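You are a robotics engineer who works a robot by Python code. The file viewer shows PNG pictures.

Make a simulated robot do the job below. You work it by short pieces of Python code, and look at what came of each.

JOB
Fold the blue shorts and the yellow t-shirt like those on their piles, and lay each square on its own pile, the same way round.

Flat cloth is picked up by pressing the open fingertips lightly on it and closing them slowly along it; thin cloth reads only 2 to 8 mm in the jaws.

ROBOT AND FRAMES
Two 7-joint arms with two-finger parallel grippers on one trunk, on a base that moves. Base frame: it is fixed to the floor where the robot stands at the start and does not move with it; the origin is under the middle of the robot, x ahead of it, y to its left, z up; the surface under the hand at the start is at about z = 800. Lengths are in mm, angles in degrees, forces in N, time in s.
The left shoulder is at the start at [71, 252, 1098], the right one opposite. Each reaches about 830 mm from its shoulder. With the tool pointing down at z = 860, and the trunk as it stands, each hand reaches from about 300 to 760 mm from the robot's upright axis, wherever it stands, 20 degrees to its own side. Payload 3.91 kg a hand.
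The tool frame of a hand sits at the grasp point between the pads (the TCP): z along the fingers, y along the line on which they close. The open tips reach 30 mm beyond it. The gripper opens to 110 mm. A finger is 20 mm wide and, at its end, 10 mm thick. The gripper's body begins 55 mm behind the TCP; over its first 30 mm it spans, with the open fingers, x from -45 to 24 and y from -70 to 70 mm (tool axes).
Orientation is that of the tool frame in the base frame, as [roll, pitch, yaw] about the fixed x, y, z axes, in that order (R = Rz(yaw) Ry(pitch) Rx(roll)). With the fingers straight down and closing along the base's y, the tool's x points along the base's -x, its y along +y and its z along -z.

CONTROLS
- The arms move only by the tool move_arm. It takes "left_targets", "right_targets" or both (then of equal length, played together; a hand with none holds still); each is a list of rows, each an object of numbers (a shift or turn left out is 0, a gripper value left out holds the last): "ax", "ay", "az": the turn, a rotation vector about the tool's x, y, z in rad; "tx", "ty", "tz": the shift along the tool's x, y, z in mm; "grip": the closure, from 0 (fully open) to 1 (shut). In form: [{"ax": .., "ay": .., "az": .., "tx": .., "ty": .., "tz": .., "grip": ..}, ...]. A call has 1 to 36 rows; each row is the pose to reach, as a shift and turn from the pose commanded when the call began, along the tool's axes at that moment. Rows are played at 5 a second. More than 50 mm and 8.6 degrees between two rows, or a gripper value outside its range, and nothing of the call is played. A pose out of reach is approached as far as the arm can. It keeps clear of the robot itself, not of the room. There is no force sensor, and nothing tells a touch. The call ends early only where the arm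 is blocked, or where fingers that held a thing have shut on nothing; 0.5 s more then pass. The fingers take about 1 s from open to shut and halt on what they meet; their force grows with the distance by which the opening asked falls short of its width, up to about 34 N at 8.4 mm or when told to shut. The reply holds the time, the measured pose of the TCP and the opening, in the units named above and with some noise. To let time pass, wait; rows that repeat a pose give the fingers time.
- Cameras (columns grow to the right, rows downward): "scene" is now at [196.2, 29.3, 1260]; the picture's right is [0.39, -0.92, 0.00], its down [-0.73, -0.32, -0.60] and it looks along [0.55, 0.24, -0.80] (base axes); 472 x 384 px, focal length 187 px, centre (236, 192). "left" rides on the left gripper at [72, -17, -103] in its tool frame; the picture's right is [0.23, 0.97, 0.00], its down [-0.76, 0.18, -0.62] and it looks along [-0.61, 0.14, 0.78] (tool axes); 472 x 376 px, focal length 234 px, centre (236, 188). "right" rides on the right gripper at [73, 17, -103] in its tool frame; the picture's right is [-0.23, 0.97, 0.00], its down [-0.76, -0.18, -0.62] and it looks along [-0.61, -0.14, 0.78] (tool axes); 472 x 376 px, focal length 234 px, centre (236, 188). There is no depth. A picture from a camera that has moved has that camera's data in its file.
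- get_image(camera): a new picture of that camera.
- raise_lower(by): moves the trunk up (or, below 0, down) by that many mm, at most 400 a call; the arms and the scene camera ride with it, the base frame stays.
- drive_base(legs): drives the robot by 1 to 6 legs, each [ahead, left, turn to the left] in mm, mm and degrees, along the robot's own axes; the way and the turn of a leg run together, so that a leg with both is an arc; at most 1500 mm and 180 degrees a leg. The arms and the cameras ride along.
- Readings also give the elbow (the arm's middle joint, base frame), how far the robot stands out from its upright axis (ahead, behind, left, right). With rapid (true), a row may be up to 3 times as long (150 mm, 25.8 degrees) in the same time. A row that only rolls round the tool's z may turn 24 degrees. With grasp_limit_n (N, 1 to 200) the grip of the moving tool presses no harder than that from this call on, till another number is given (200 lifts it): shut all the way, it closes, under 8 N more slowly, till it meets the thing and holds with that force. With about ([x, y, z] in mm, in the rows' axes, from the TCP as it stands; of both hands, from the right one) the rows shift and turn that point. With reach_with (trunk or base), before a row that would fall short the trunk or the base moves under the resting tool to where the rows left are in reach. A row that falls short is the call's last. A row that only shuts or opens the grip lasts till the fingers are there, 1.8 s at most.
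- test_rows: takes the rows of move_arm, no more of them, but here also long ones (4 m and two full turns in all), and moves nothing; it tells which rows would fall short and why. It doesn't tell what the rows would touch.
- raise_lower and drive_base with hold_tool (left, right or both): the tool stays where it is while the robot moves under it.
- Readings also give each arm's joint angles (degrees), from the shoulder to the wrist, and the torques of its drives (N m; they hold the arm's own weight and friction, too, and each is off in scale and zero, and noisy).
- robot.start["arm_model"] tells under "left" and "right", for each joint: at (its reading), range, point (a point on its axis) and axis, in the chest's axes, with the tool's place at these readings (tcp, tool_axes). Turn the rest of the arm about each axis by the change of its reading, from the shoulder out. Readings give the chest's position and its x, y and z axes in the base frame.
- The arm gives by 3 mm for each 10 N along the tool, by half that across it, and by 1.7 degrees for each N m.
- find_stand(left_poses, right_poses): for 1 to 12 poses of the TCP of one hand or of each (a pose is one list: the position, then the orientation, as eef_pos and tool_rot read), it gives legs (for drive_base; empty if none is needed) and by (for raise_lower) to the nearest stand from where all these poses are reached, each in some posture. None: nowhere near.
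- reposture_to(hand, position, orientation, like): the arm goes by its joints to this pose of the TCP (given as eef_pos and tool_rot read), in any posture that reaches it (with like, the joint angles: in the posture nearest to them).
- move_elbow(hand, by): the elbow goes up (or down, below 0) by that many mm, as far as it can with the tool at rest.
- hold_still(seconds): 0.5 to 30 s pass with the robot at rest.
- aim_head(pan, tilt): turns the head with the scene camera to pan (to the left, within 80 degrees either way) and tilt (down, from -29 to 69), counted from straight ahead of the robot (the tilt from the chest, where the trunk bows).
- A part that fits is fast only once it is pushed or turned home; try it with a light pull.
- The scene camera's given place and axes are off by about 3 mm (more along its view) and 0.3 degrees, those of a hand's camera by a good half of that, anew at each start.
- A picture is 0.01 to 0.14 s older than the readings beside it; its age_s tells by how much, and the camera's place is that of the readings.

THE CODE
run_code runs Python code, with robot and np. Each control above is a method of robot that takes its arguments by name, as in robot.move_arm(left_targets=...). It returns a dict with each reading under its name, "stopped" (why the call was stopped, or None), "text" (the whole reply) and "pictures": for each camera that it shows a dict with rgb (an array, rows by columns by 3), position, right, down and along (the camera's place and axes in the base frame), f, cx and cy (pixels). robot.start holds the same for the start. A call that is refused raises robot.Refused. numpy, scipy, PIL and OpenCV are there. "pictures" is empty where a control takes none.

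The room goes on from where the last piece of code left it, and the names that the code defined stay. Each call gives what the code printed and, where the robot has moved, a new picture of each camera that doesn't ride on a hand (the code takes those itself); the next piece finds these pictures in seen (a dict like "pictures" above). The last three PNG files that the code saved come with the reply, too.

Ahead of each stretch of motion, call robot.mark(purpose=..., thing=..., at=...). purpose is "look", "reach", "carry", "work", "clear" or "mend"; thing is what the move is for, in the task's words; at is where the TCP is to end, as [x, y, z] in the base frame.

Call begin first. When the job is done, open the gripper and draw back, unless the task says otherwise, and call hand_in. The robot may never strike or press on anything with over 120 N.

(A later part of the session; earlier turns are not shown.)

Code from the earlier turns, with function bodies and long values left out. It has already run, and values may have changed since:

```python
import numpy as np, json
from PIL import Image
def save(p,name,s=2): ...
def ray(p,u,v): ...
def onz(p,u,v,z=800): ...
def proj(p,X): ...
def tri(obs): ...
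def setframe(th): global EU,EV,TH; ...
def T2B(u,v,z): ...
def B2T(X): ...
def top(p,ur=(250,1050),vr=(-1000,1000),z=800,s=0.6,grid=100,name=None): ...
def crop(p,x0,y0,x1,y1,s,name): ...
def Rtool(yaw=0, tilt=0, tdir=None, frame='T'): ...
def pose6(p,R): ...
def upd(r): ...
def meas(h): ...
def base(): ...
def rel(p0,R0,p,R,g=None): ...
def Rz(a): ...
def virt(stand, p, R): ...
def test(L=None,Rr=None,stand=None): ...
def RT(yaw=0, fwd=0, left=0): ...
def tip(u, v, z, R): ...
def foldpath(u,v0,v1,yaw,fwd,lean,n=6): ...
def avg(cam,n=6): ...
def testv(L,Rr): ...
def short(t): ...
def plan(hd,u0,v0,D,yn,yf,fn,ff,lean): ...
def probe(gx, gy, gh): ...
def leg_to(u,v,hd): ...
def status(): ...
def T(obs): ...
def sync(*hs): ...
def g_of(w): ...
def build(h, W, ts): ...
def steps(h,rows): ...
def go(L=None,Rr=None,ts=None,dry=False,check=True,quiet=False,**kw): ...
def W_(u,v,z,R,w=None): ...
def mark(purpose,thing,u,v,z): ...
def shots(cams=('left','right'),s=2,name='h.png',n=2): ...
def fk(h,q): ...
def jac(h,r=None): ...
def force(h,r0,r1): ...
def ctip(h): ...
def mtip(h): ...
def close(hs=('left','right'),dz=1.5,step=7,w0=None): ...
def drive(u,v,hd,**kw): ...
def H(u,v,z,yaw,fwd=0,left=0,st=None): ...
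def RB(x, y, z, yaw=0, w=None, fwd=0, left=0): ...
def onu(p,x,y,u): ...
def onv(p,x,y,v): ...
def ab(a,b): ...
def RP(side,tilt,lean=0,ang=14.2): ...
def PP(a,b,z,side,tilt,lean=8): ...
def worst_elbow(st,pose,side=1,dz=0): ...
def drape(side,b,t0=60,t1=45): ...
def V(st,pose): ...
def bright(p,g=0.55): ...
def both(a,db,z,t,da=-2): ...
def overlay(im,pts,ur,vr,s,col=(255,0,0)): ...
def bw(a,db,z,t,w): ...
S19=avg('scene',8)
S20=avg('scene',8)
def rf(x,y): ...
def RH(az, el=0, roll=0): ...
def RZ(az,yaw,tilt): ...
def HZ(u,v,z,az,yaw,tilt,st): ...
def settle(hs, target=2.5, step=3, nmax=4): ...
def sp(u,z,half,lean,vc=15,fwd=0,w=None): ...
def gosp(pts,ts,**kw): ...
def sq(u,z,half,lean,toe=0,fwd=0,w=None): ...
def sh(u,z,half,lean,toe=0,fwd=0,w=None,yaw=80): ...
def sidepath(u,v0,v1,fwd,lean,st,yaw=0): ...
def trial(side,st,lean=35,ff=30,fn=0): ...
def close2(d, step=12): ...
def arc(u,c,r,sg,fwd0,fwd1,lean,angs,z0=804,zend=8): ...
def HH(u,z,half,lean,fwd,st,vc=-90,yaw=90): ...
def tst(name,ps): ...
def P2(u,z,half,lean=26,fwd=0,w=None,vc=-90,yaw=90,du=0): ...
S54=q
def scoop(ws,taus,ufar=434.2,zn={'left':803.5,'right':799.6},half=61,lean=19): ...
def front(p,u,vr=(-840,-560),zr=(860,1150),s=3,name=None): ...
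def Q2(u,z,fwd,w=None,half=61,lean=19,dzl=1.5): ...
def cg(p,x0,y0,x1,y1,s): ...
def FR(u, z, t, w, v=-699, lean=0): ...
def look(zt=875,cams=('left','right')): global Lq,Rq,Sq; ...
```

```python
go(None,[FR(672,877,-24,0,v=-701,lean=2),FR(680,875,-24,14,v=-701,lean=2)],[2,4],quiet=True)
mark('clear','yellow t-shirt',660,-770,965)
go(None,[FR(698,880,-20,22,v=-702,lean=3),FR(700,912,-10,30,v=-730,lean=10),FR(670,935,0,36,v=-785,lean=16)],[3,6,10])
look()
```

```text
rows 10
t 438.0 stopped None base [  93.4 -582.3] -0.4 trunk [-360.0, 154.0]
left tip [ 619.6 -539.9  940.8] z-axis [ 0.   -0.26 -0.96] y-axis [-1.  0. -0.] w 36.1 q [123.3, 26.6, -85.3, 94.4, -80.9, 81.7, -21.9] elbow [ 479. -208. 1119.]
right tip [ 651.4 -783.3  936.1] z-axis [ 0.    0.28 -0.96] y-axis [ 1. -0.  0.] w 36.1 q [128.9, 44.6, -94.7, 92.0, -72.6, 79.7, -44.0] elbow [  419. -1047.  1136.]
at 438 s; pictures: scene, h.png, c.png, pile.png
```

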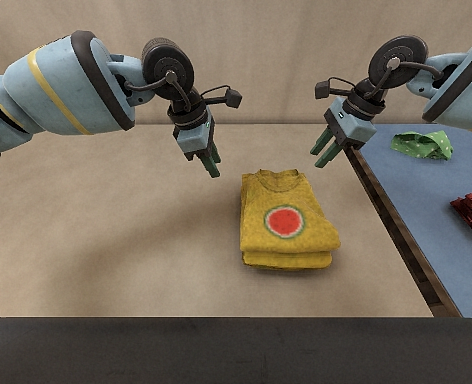

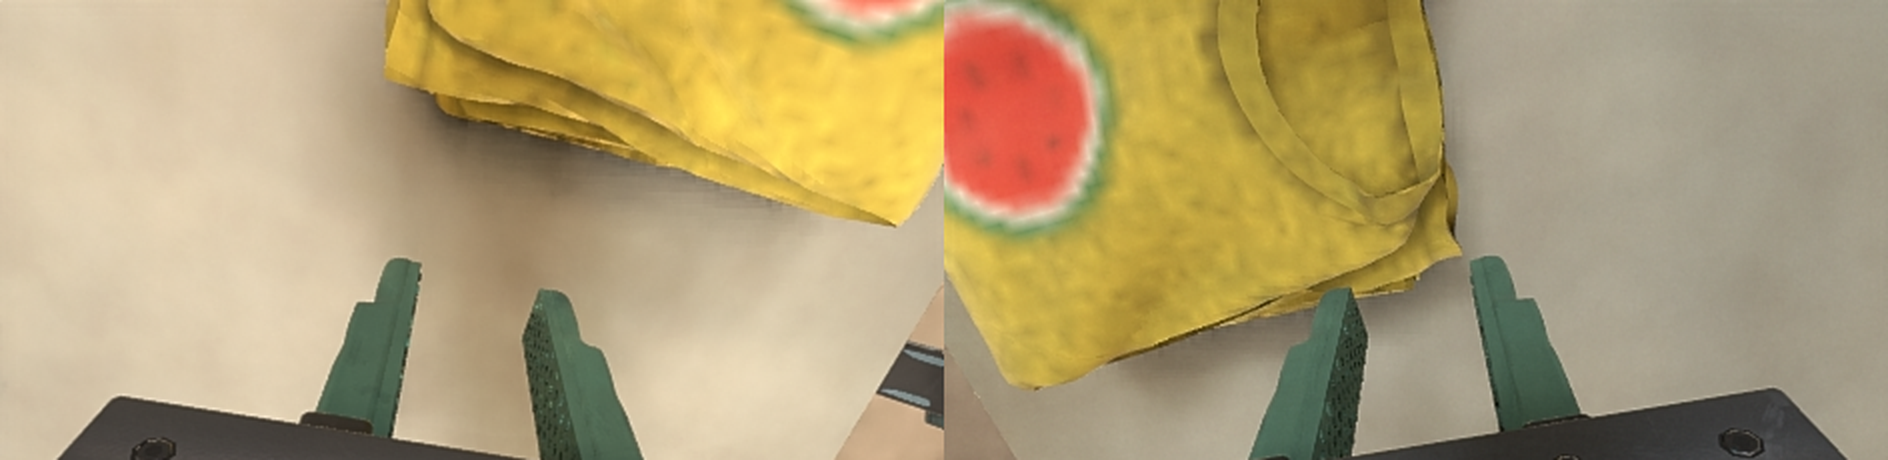

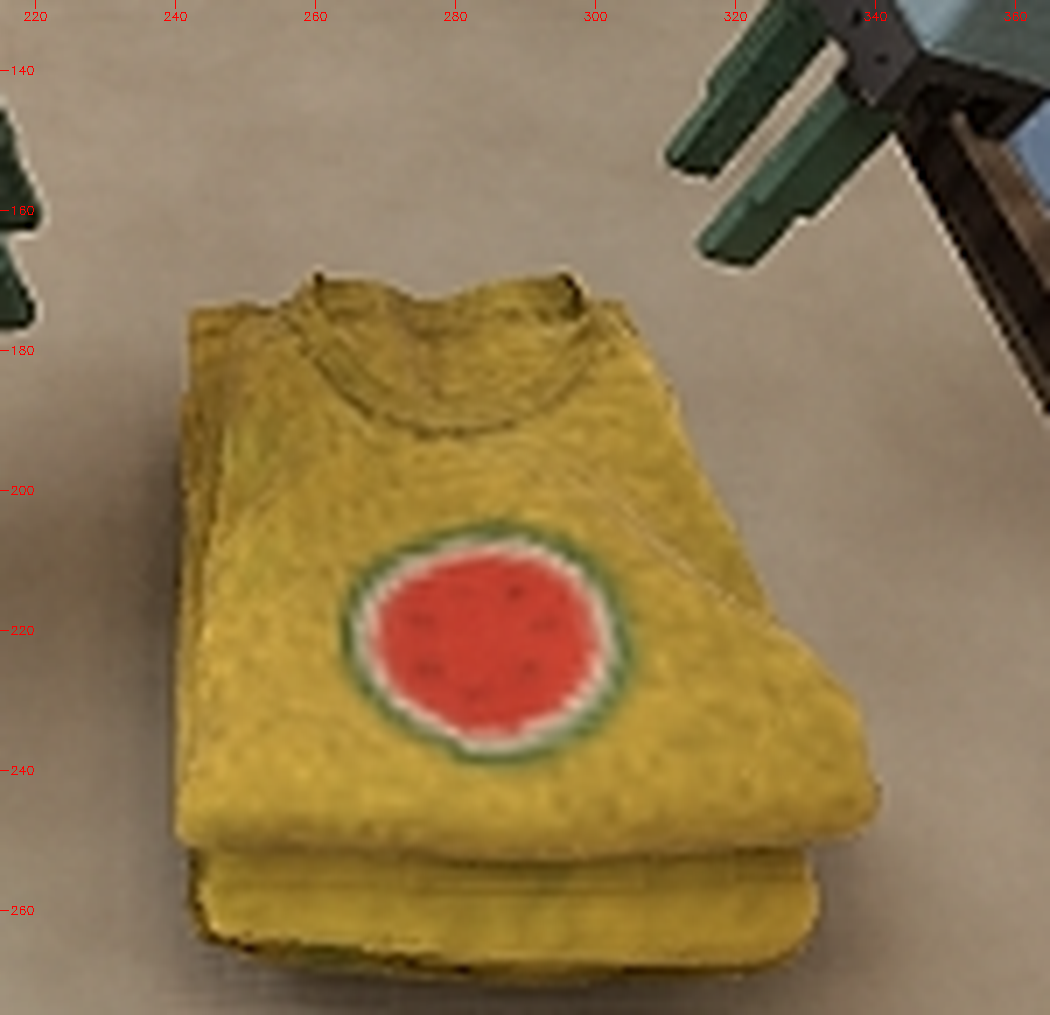

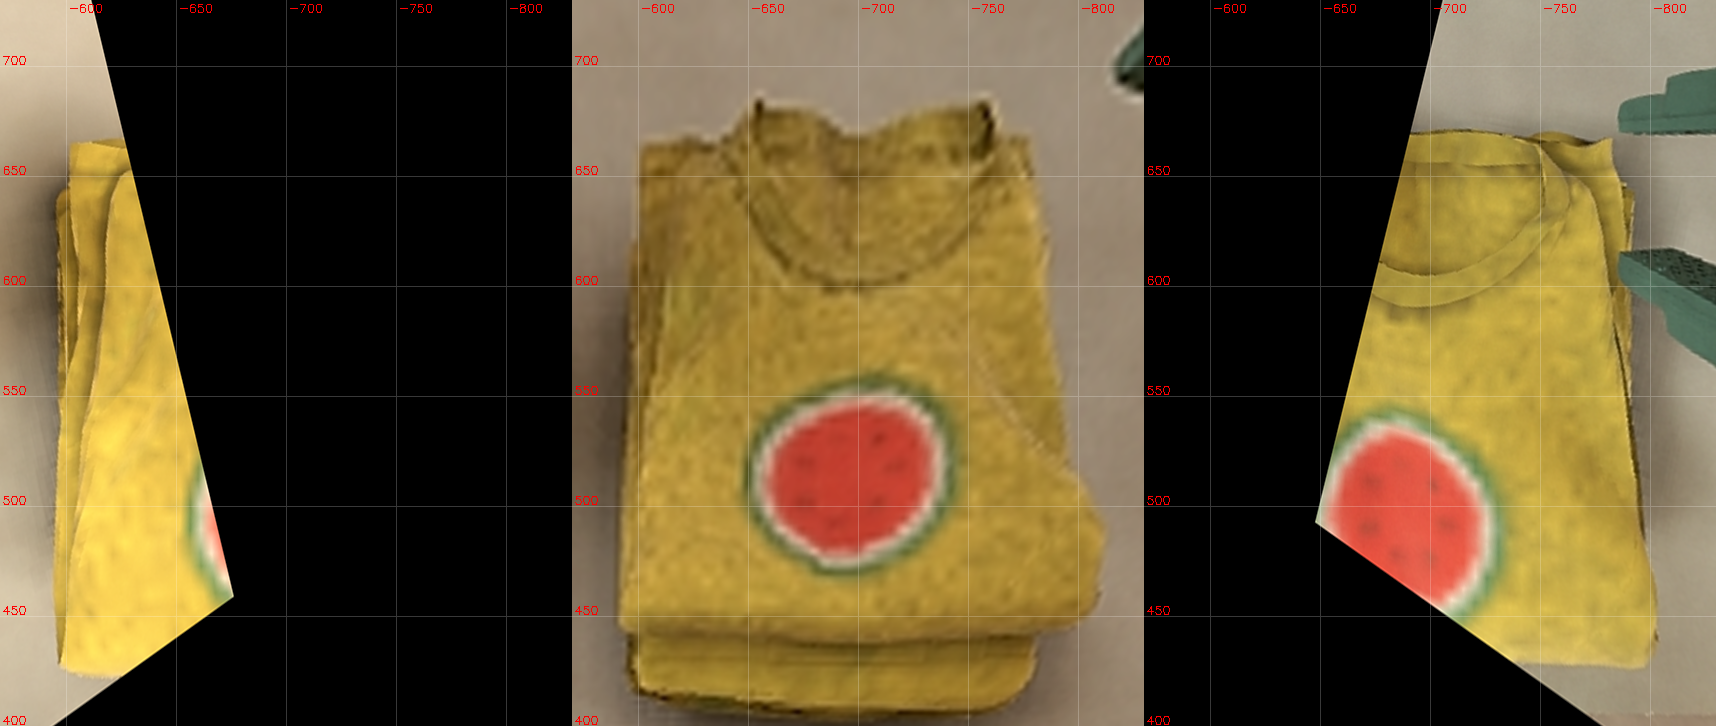

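```python
VQ=-698
def G2(u,z,t,w,half=72,lean=19,st=None,du=0):
    # both hands: the near (lower) finger's pad edge at (u,z)
    out=[]
    for s,dz in ((1,3),(-1,0)):
        R=RT(90*s,t,-lean*s); y=B2T(R[:,1])*(-s); wk=max(w,9)
        W=W_(u+s*du+wk/2*y[0],VQ+s*half+wk/2*y[1],z+dz+wk/2*y[2],R,w)
        out.append(W if st is None else W[:2]+(st,))
    return out
for st in [(-50,-640,0),(-90,-640,0),(-120,-650,0)]:
  for t in (35,45):
    tst(f'{st} {t}',[G2(430,910,t-10,42,st=st),G2(448,871,t,42,st=st),G2(448,871,t,0,st=st),G2(428,875,t,0,st=st),G2(400,885,t,35,st=st),G2(400,940,t-20,50,110,st=st)])
```

```text
(-50, -640, 0) 35 : every row is in reach
(-50, -640, 0) 45 : right hand would fall short: row 5 (row 5: joint 4 at its end (1 is at the shoulder); short by 10.0 mm and 0.0 degrees
(-90, -640, 0) 35 : every row is in reach
(-90, -640, 0) 45 : every row is in reach
(-120, -650, 0) 35 : every row is in reach
(-120, -650, 0) 45 : every row is in reach
at 438 s; pictures: scene
```

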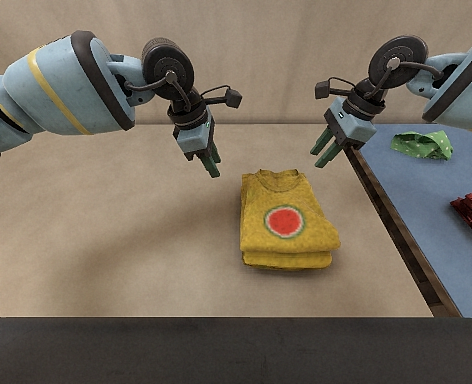

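```python
mark('mend','yellow t-shirt fold',425,-698,920)
drive(-90,-645,0)
S57=avg('scene',6)
gosp([G2(428,915,22,42,half=90),G2(428,884,42,42)],[5,10])
look()
Image.fromarray(cg(S57,210,120,320,220,10)).save('c.png')
```

```text
t 439.9 stopped None base [ -86.7 -640.9] 0.0 trunk [-363.0, 152.0]
left tip [ 436.2 -601.4  941.1] z-axis [ 0.   -0.26 -0.96] y-axis [-1. -0. -0.] w 36.1 q [123.3, 26.6, -85.3, 94.4, -80.9, 81.7, -21.9] elbow [ 295. -271. 1119.]
right tip [ 469.  -844.3  935.8] z-axis [-0.    0.28 -0.96] y-axis [1.   0.01 0.  ] w 36.1 q [128.8, 44.6, -94.7, 91.9, -72.5, 79.8, -44.0] elbow [  239. -1110.  1136.]
rows 10
t 442.4 stopped None base [ -87.  -641.1] 0.0 trunk [-363.0, 152.0]
left tip [ 443.6 -620.9  900. ] z-axis [ 0.67 -0.24 -0.71] y-axis [-0.74 -0.22 -0.63] w 42.1 q [117.9, 28.4, -96.2, 122.4, -140.2, 75.5, 19.9] elbow [ 290. -261. 1085.]
right tip [ 443.5 -774.7  897. ] z-axis [ 0.67  0.24 -0.7 ] y-axis [ 0.74 -0.22  0.63] w 42.1 q [121.3, 47.9, -101.2, 130.3, -140.2, 65.1, 13.7] elbow [  228. -1125.  1099.]
at 442 s; pictures: scene, h.png, pile.png, c.png
```

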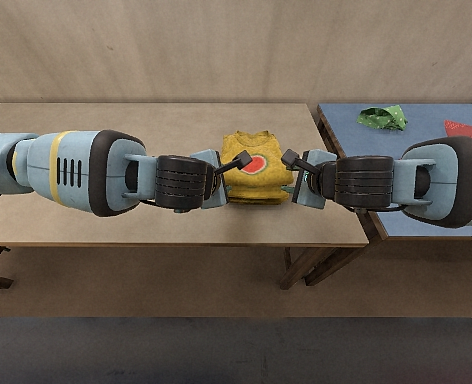

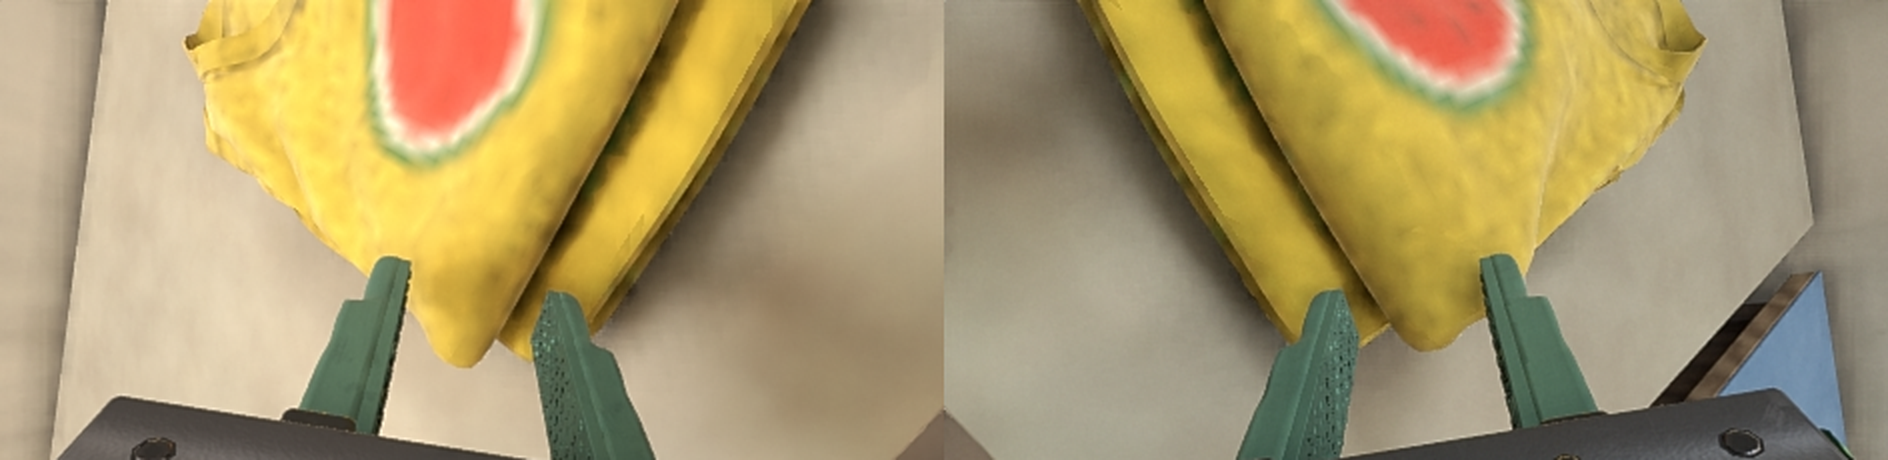

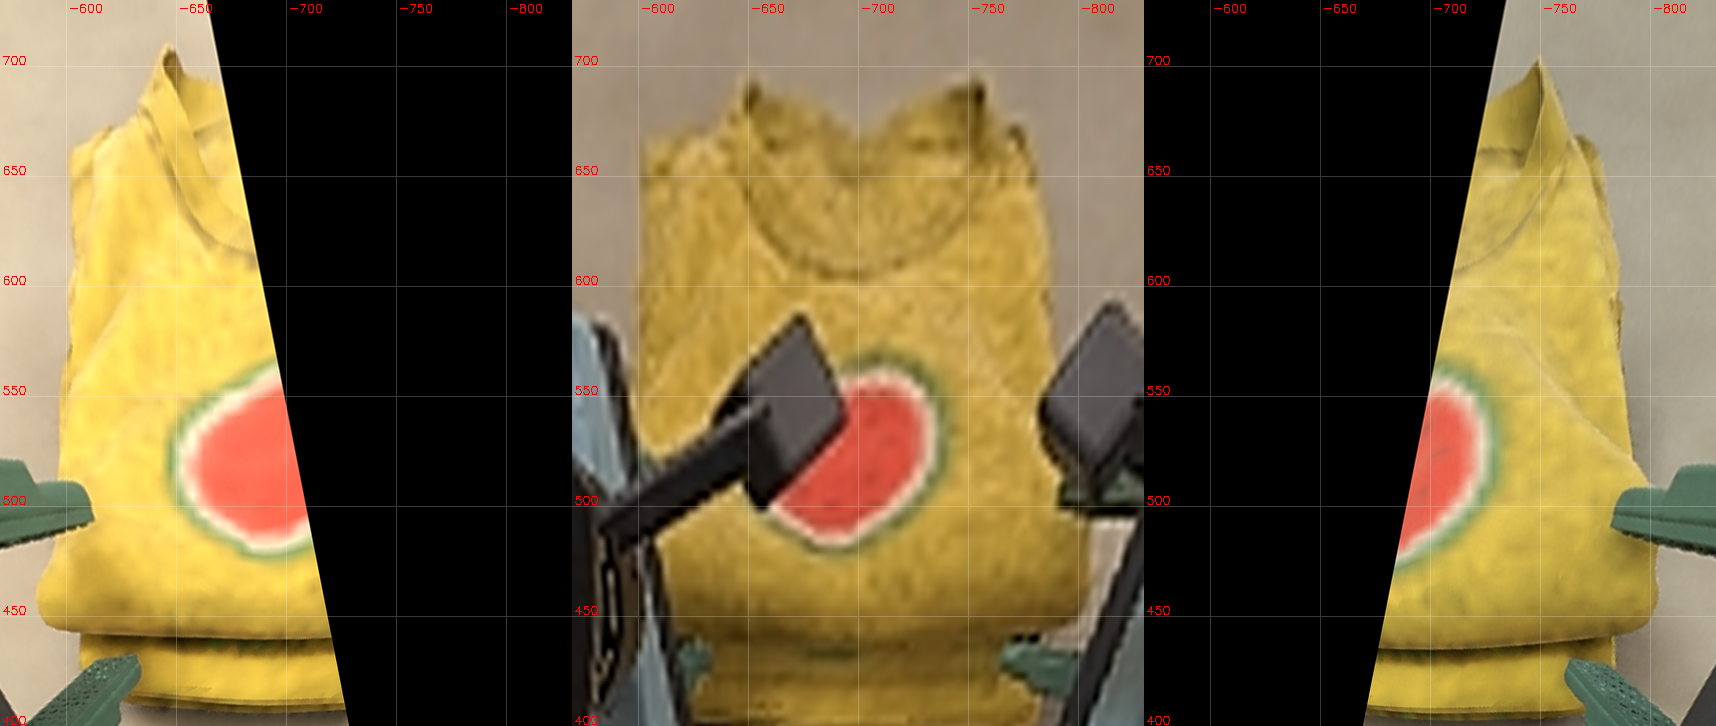

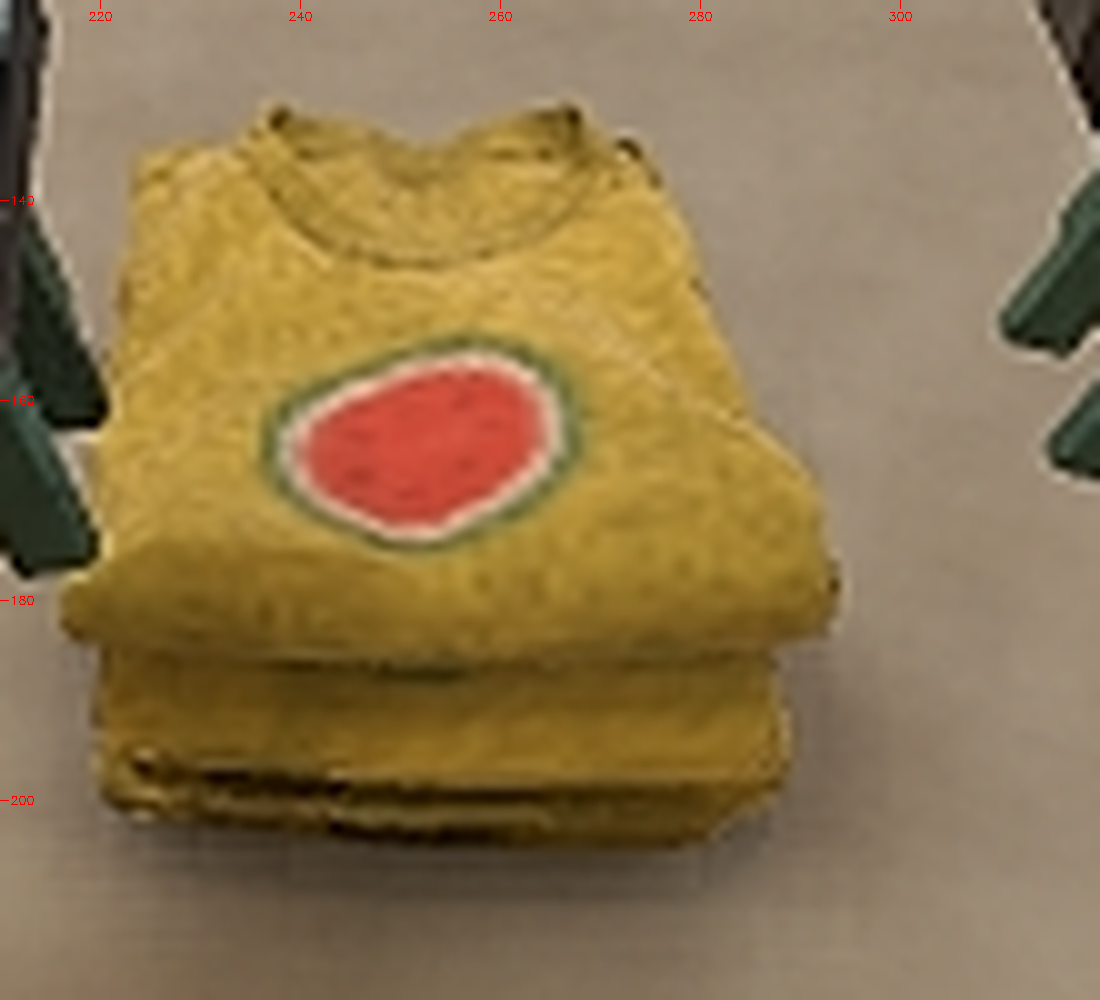

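```python
mark('mend','yellow t-shirt fold',440,-698,900)
gosp([G2(442,872,43,48,half=72),G2(456,871,44,48,half=71)],[2,4],quiet=True)
print({h:(mtip(h)-ctip(h)).round(1) for h in ('left','right')})
gosp([G2(456,871,44,w,half=71) for w in (39,30,21,12,0,0)],[1,2,3,4,5,6],check=False)
print({h:(mtip(h)-ctip(h)).round(1) for h in ('left','right')})
look()
Image.fromarray(cg(Sq,210,120,320,220,10)).save('c.png')
```

```text
{'left': array([-0.3,  0.5, -0.4]), 'right': array([-0.2, -0.8,  0.5])}
rows 6
t 446.2 stopped None base [ -87.  -641.1] 0.0 trunk [-363.0, 152.0]
left tip [ 459.1 -625.   877.3] z-axis [ 0.7  -0.24 -0.68] y-axis [-0.72 -0.22 -0.66] w 8.1 q [115.6, 27.1, -98.7, 119.2, -146.1, 73.5, 21.0] elbow [ 292. -268. 1070.]
right tip [ 459.6 -770.   875.3] z-axis [ 0.7   0.23 -0.68] y-axis [ 0.72 -0.23  0.66] w 8.1 q [118.0, 45.8, -102.3, 127.0, -146.3, 64.0, 15.3] elbow [  236. -1116.  1083.]
{'left': array([-0.2,  1. ,  0.3]), 'right': array([0.3, 0. , 1.3])}
at 446 s; pictures: scene, h.png, pile.png, c.png
```

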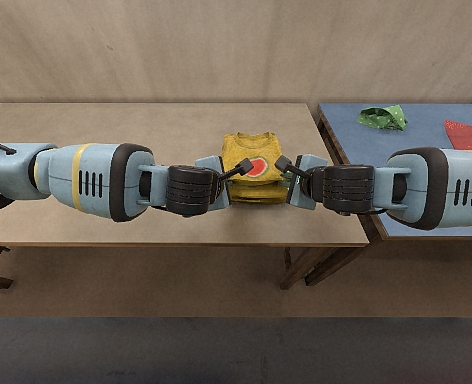

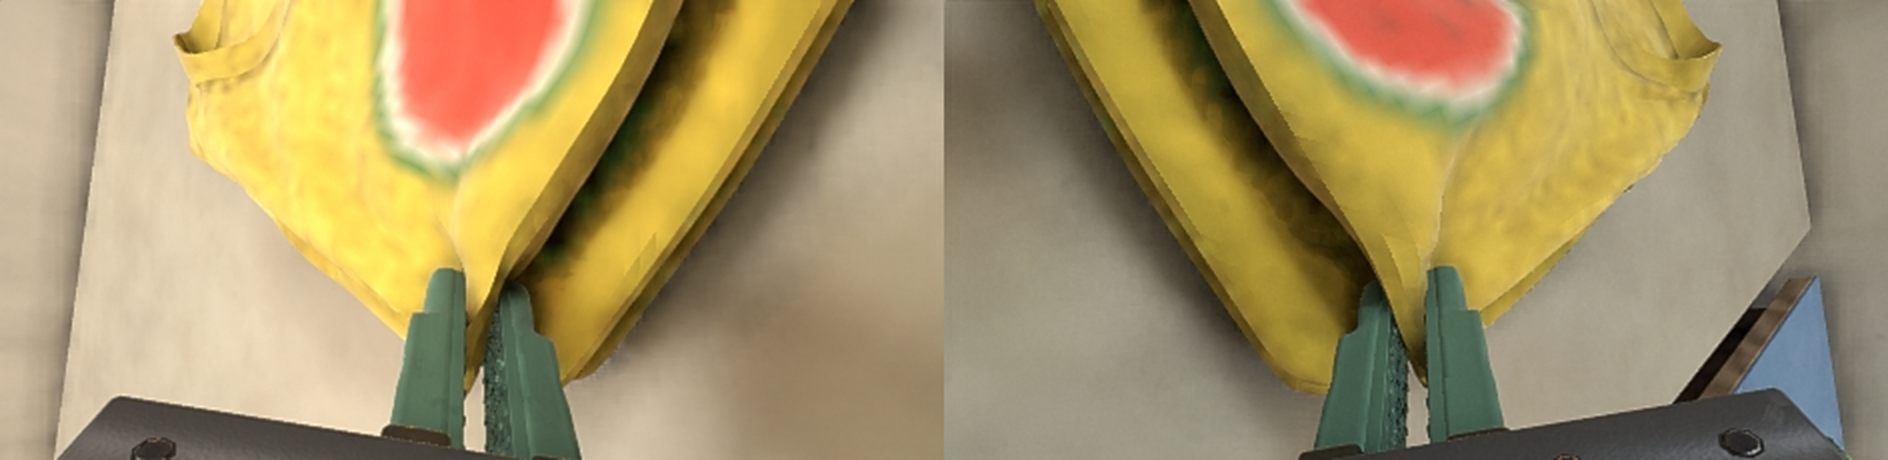

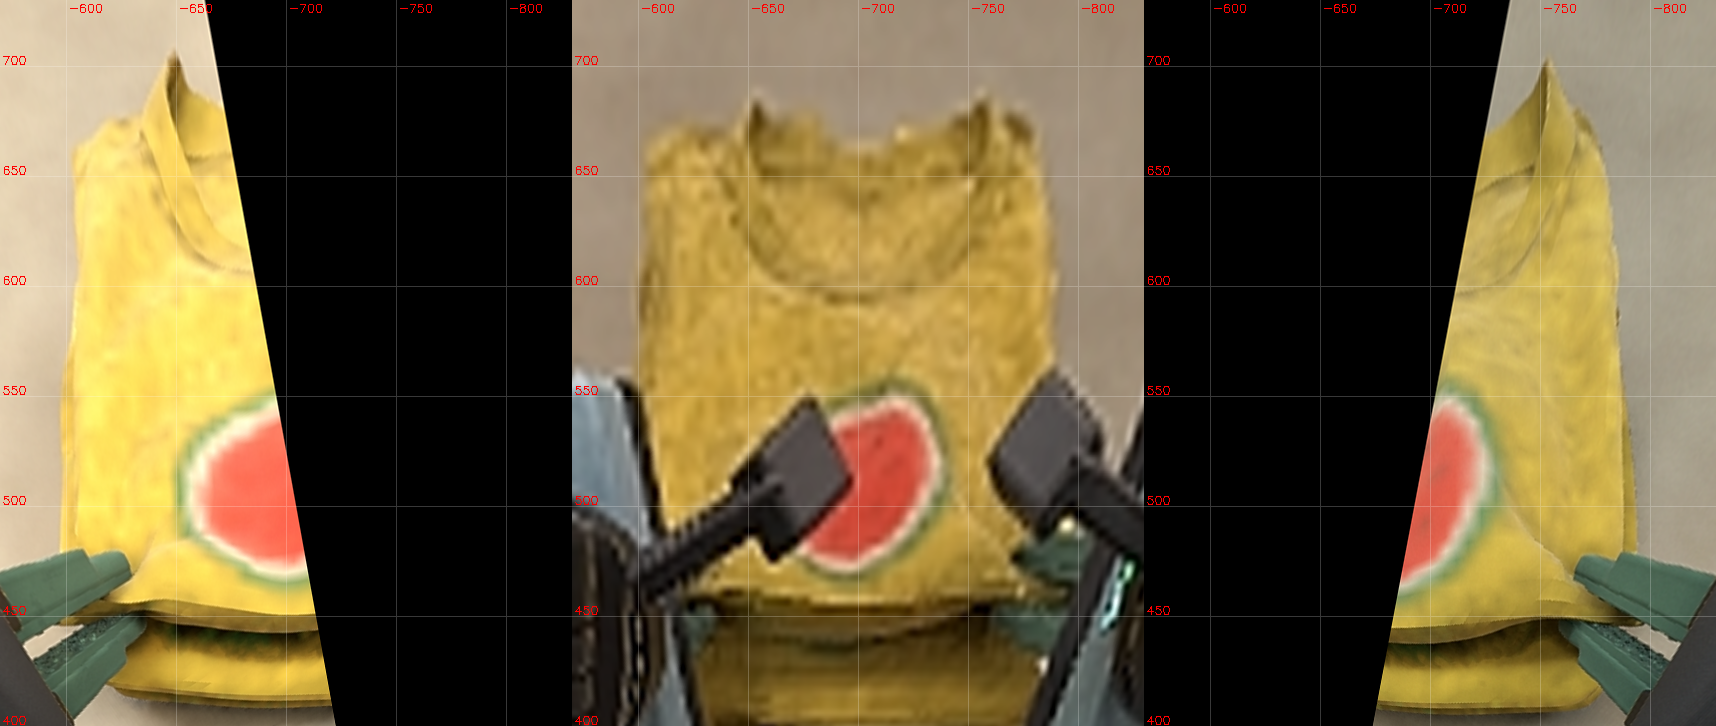

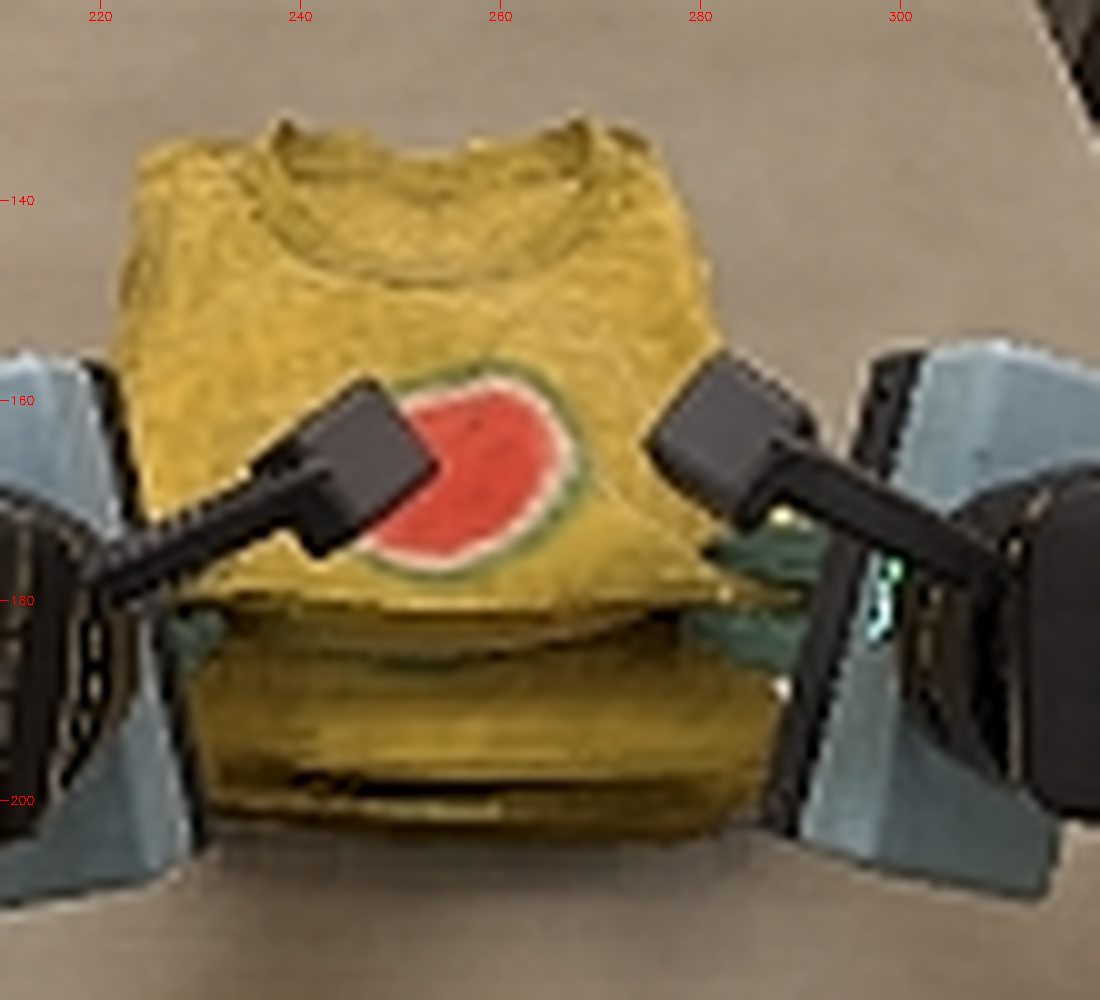

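```python
mark('mend','yellow t-shirt',418,-698,898)
gosp([G2(454,875,45,0,half=71),G2(436,875,47,0,half=71)],[1,5],quiet=True)
Sa=avg('scene',5)
mark('clear','yellow t-shirt',350,-698,975)
gosp([G2(435,872,47,22,half=71),G2(412,873,45,30,half=72),G2(380,895,35,40,half=95),G2(375,945,15,60,half=170,lean=12)],[2,5,8,13])
look()
Image.fromarray(np.hstack([cg(Sa,210,120,320,220,8),cg(Sq,210,120,320,220,8)])).save('c.png')
```

```text
rows 13
t 453.1 stopped None base [ -87.  -641.1] 0.0 trunk [-363.0, 152.0]
left tip [ 404.3 -525.3  954.7] z-axis [ 0.26 -0.2  -0.94] y-axis [-0.96 -0.06 -0.26] w 59.6 q [128.3, 42.7, -88.2, 118.7, -93.1, 78.5, -10.9] elbow [ 246. -189. 1138.]
right tip [ 404.3 -868.5  952.8] z-axis [ 0.26  0.2  -0.94] y-axis [ 0.97 -0.05  0.26] w 60.5 q [136.3, 59.0, -98.0, 120.8, -87.6, 73.5, -26.3] elbow [  173. -1168.  1150.]
at 453 s; pictures: scene, h.png, pile.png, c.png
```

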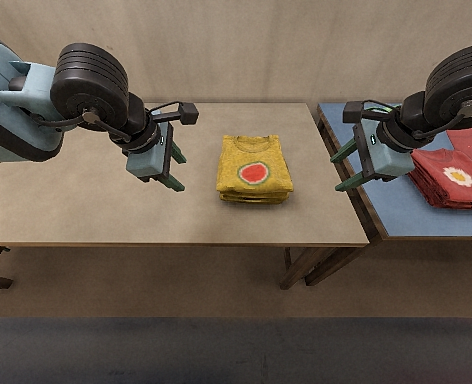

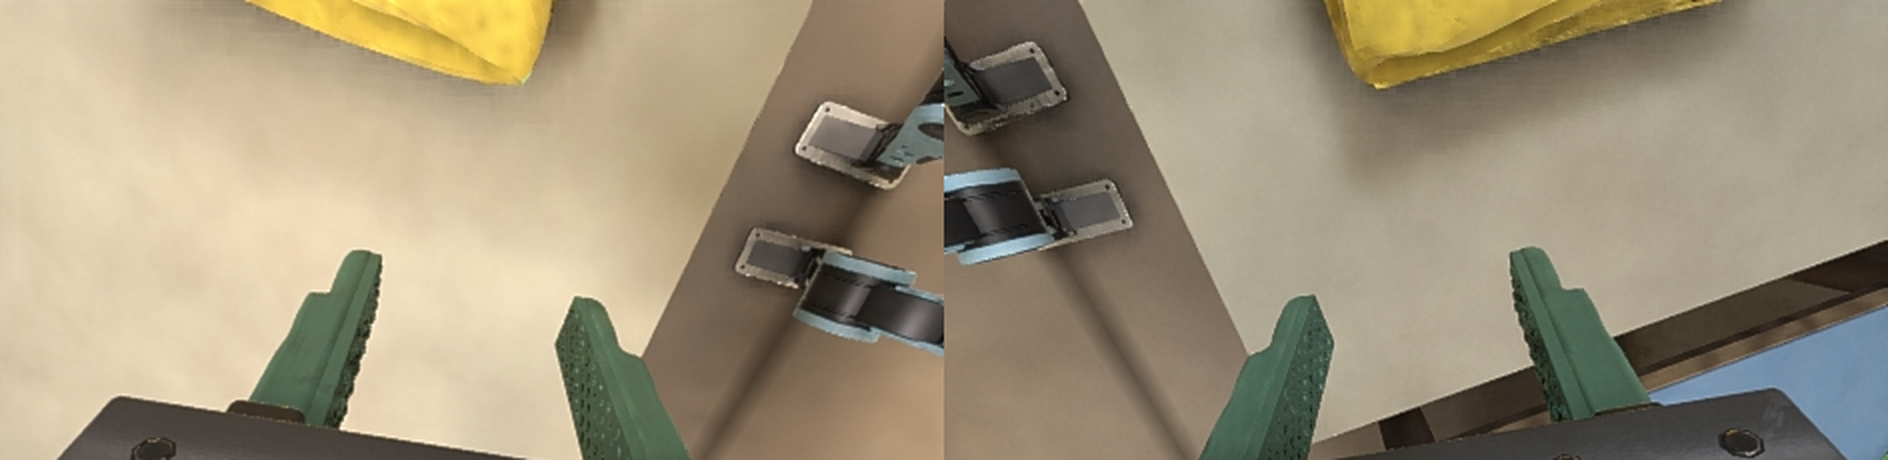

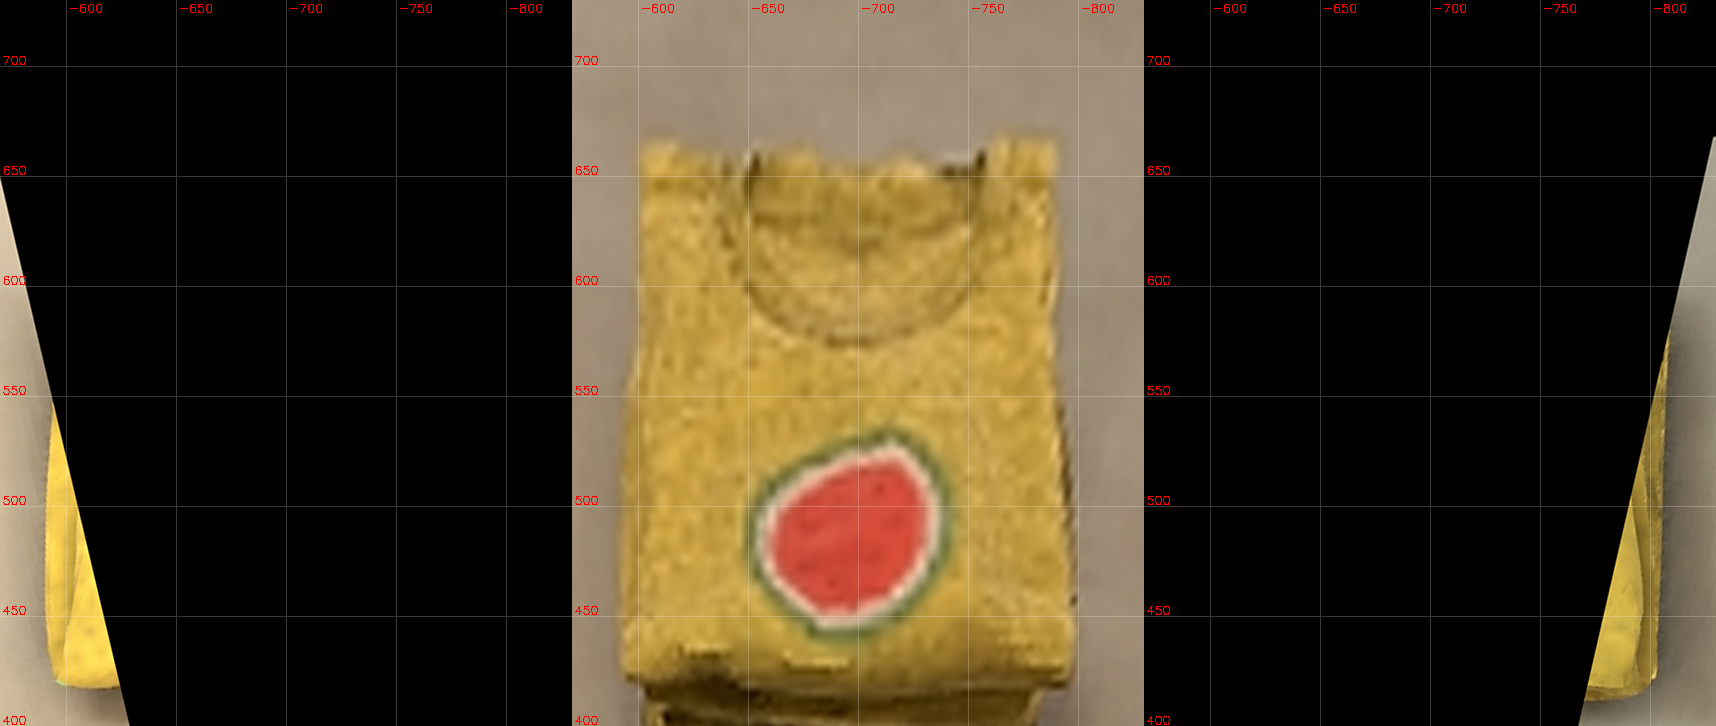

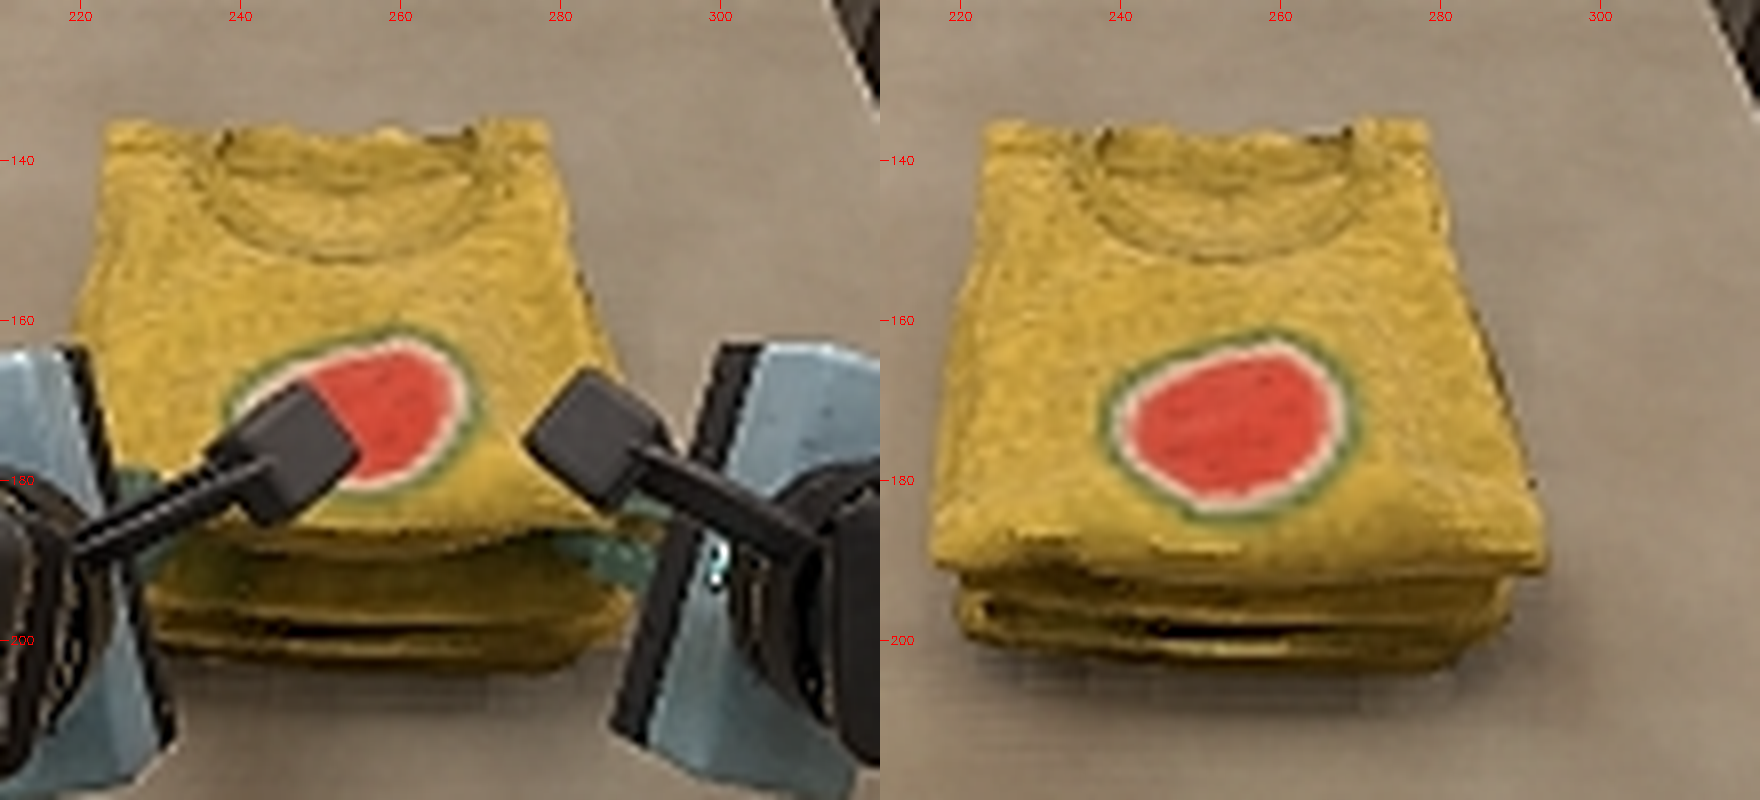

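```python
Sf=avg('scene',12)
Image.fromarray(cg(Sf,205,120,305,215,11)).save('c.png')
a=top(Sf,(380,720),(-840,-560),z=884,s=2.6,grid=50)
ref=dict(S20); ref['position']=np.array(S20['position'])+T2B(-20,-2,0)
b=top(ref,(380,720),(-840,-560),z=858,s=2.6,grid=50)
Image.fromarray(np.hstack([a,b])).save('pile.png')
for nm,(x,y,z) in {'hemL':(223,135,878),'hemR':(278.5,135,876),'foldL':(216.5,190,872),'foldR':(293,191,872),'print':(254,173,890),'collar bottom':(253,152.5,885),'pile near':(255,203,803),'pile top near':(255,197.5,850)}.items():
    print(nm,B2T(onz(Sf,x,y,z)).round())
print('pile near before',B2T(onz(S57,255,204,803)).round())
```

```text
hemL [ 662. -601.  878.]
hemR [ 664. -791.  876.]
foldL [ 426. -593.  872.]
foldR [ 423. -797.  872.]
print [ 471. -694.  890.]
collar bottom [ 563. -697.  885.]
pile near [ 432. -702.  803.]
pile top near [ 417. -697.  850.]
pile near before [ 428. -702.  803.]
at 453 s; pictures: c.png, pile.png
```

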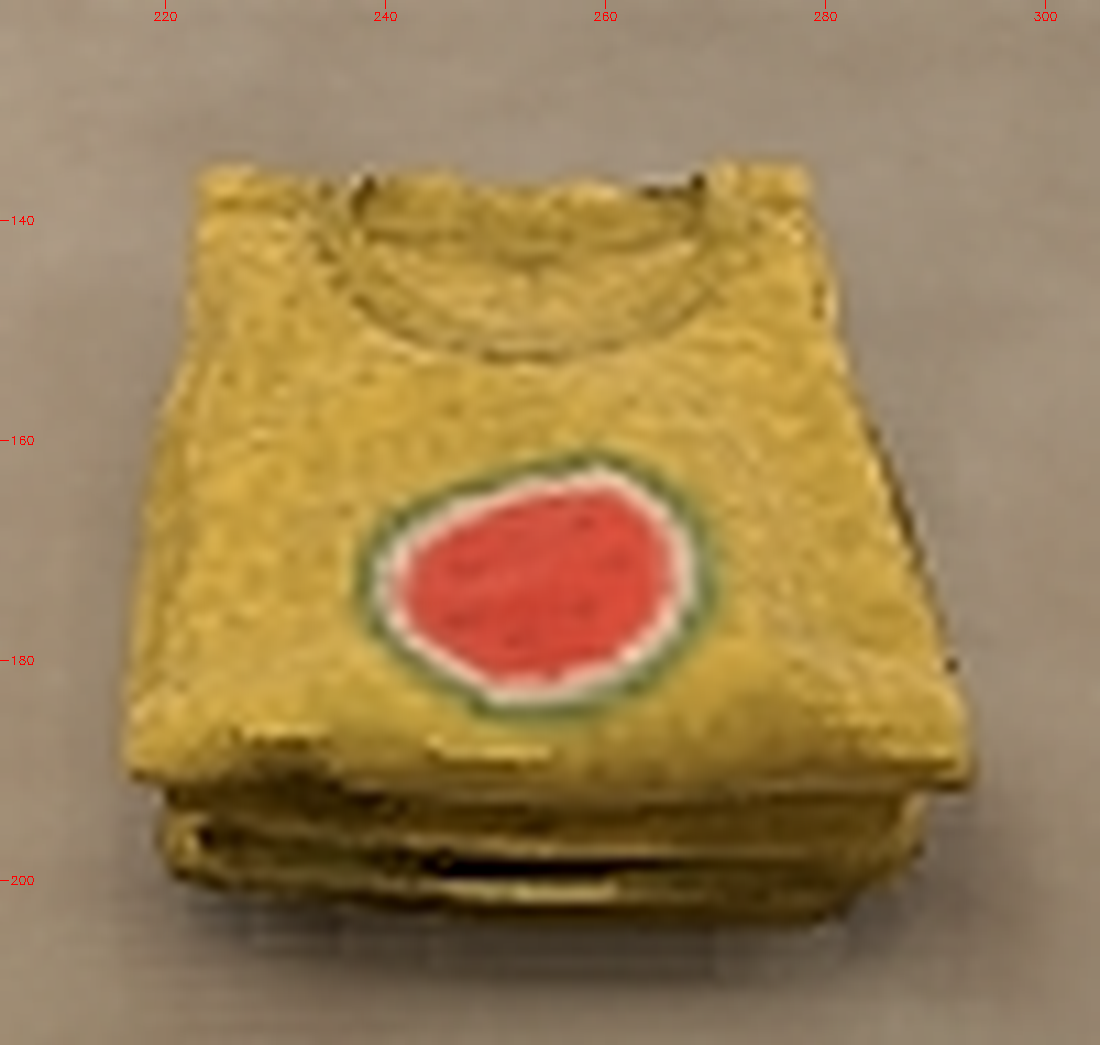

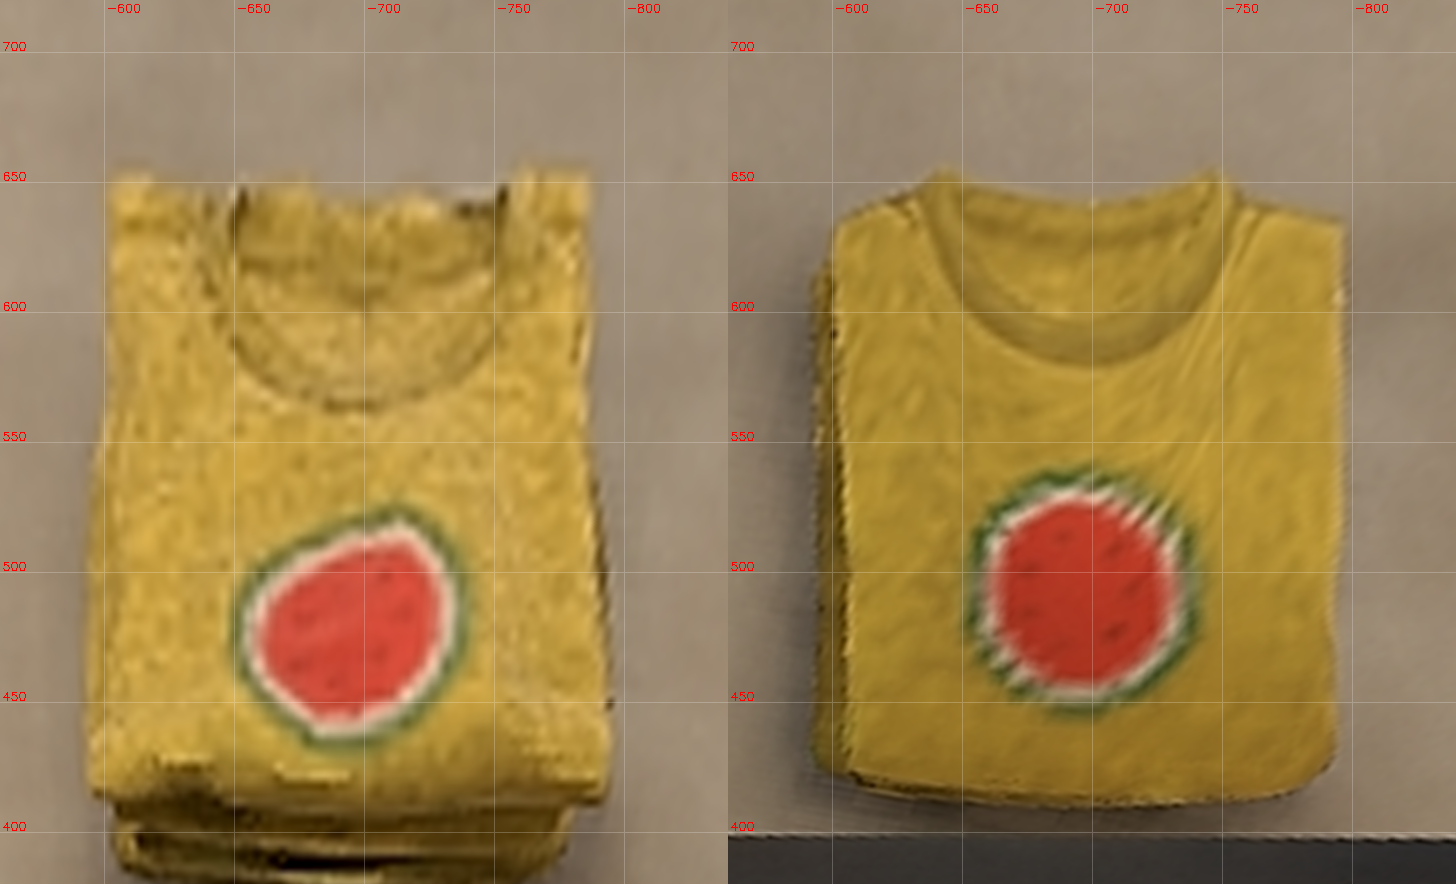

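```python
mark('clear','yellow t-shirt',335,-680,1050)
go([W_(335,-470,1020,RT(70,5,-8),110)],[W_(335,-890,1020,RT(-70,5,8),110)],[6])
Sg=avg('scene',8)
Image.fromarray(Sg['rgb']).resize((472*3,384*3),Image.LANCZOS).save('s.png')
Image.fromarray(np.hstack([cg(Sf,205,120,305,215,7),cg(Sg,205,120,305,215,7)])).save('c.png')
# shorts as last seen
Image.fromarray(np.hstack([top(x,(350,800),(300,760),z=845,s=1.6,grid=50) for x in (S19,S54)])).save('sh.png')
```

```text
rows 6
t 454.8 stopped None base [ -87.  -641.1] 0.0 trunk [-363.0, 152.0]
left tip [ 334.4 -469.2 1019.8] z-axis [ 0.09 -0.14 -0.99] y-axis [-0.94  0.33 -0.13] w 109.9 q [135.2, 50.0, -81.2, 122.2, -73.1, 92.8, -34.9] elbow [ 211. -158. 1164.]
right tip [ 334.5 -889.  1019.8] z-axis [ 0.09  0.14 -0.99] y-axis [0.93 0.33 0.13] w 109.9 q [145.2, 61.4, -93.0, 122.7, -70.0, 89.9, -47.3] elbow [  152. -1176.  1175.]
at 455 s; pictures: scene, s.png, c.png, sh.png
```

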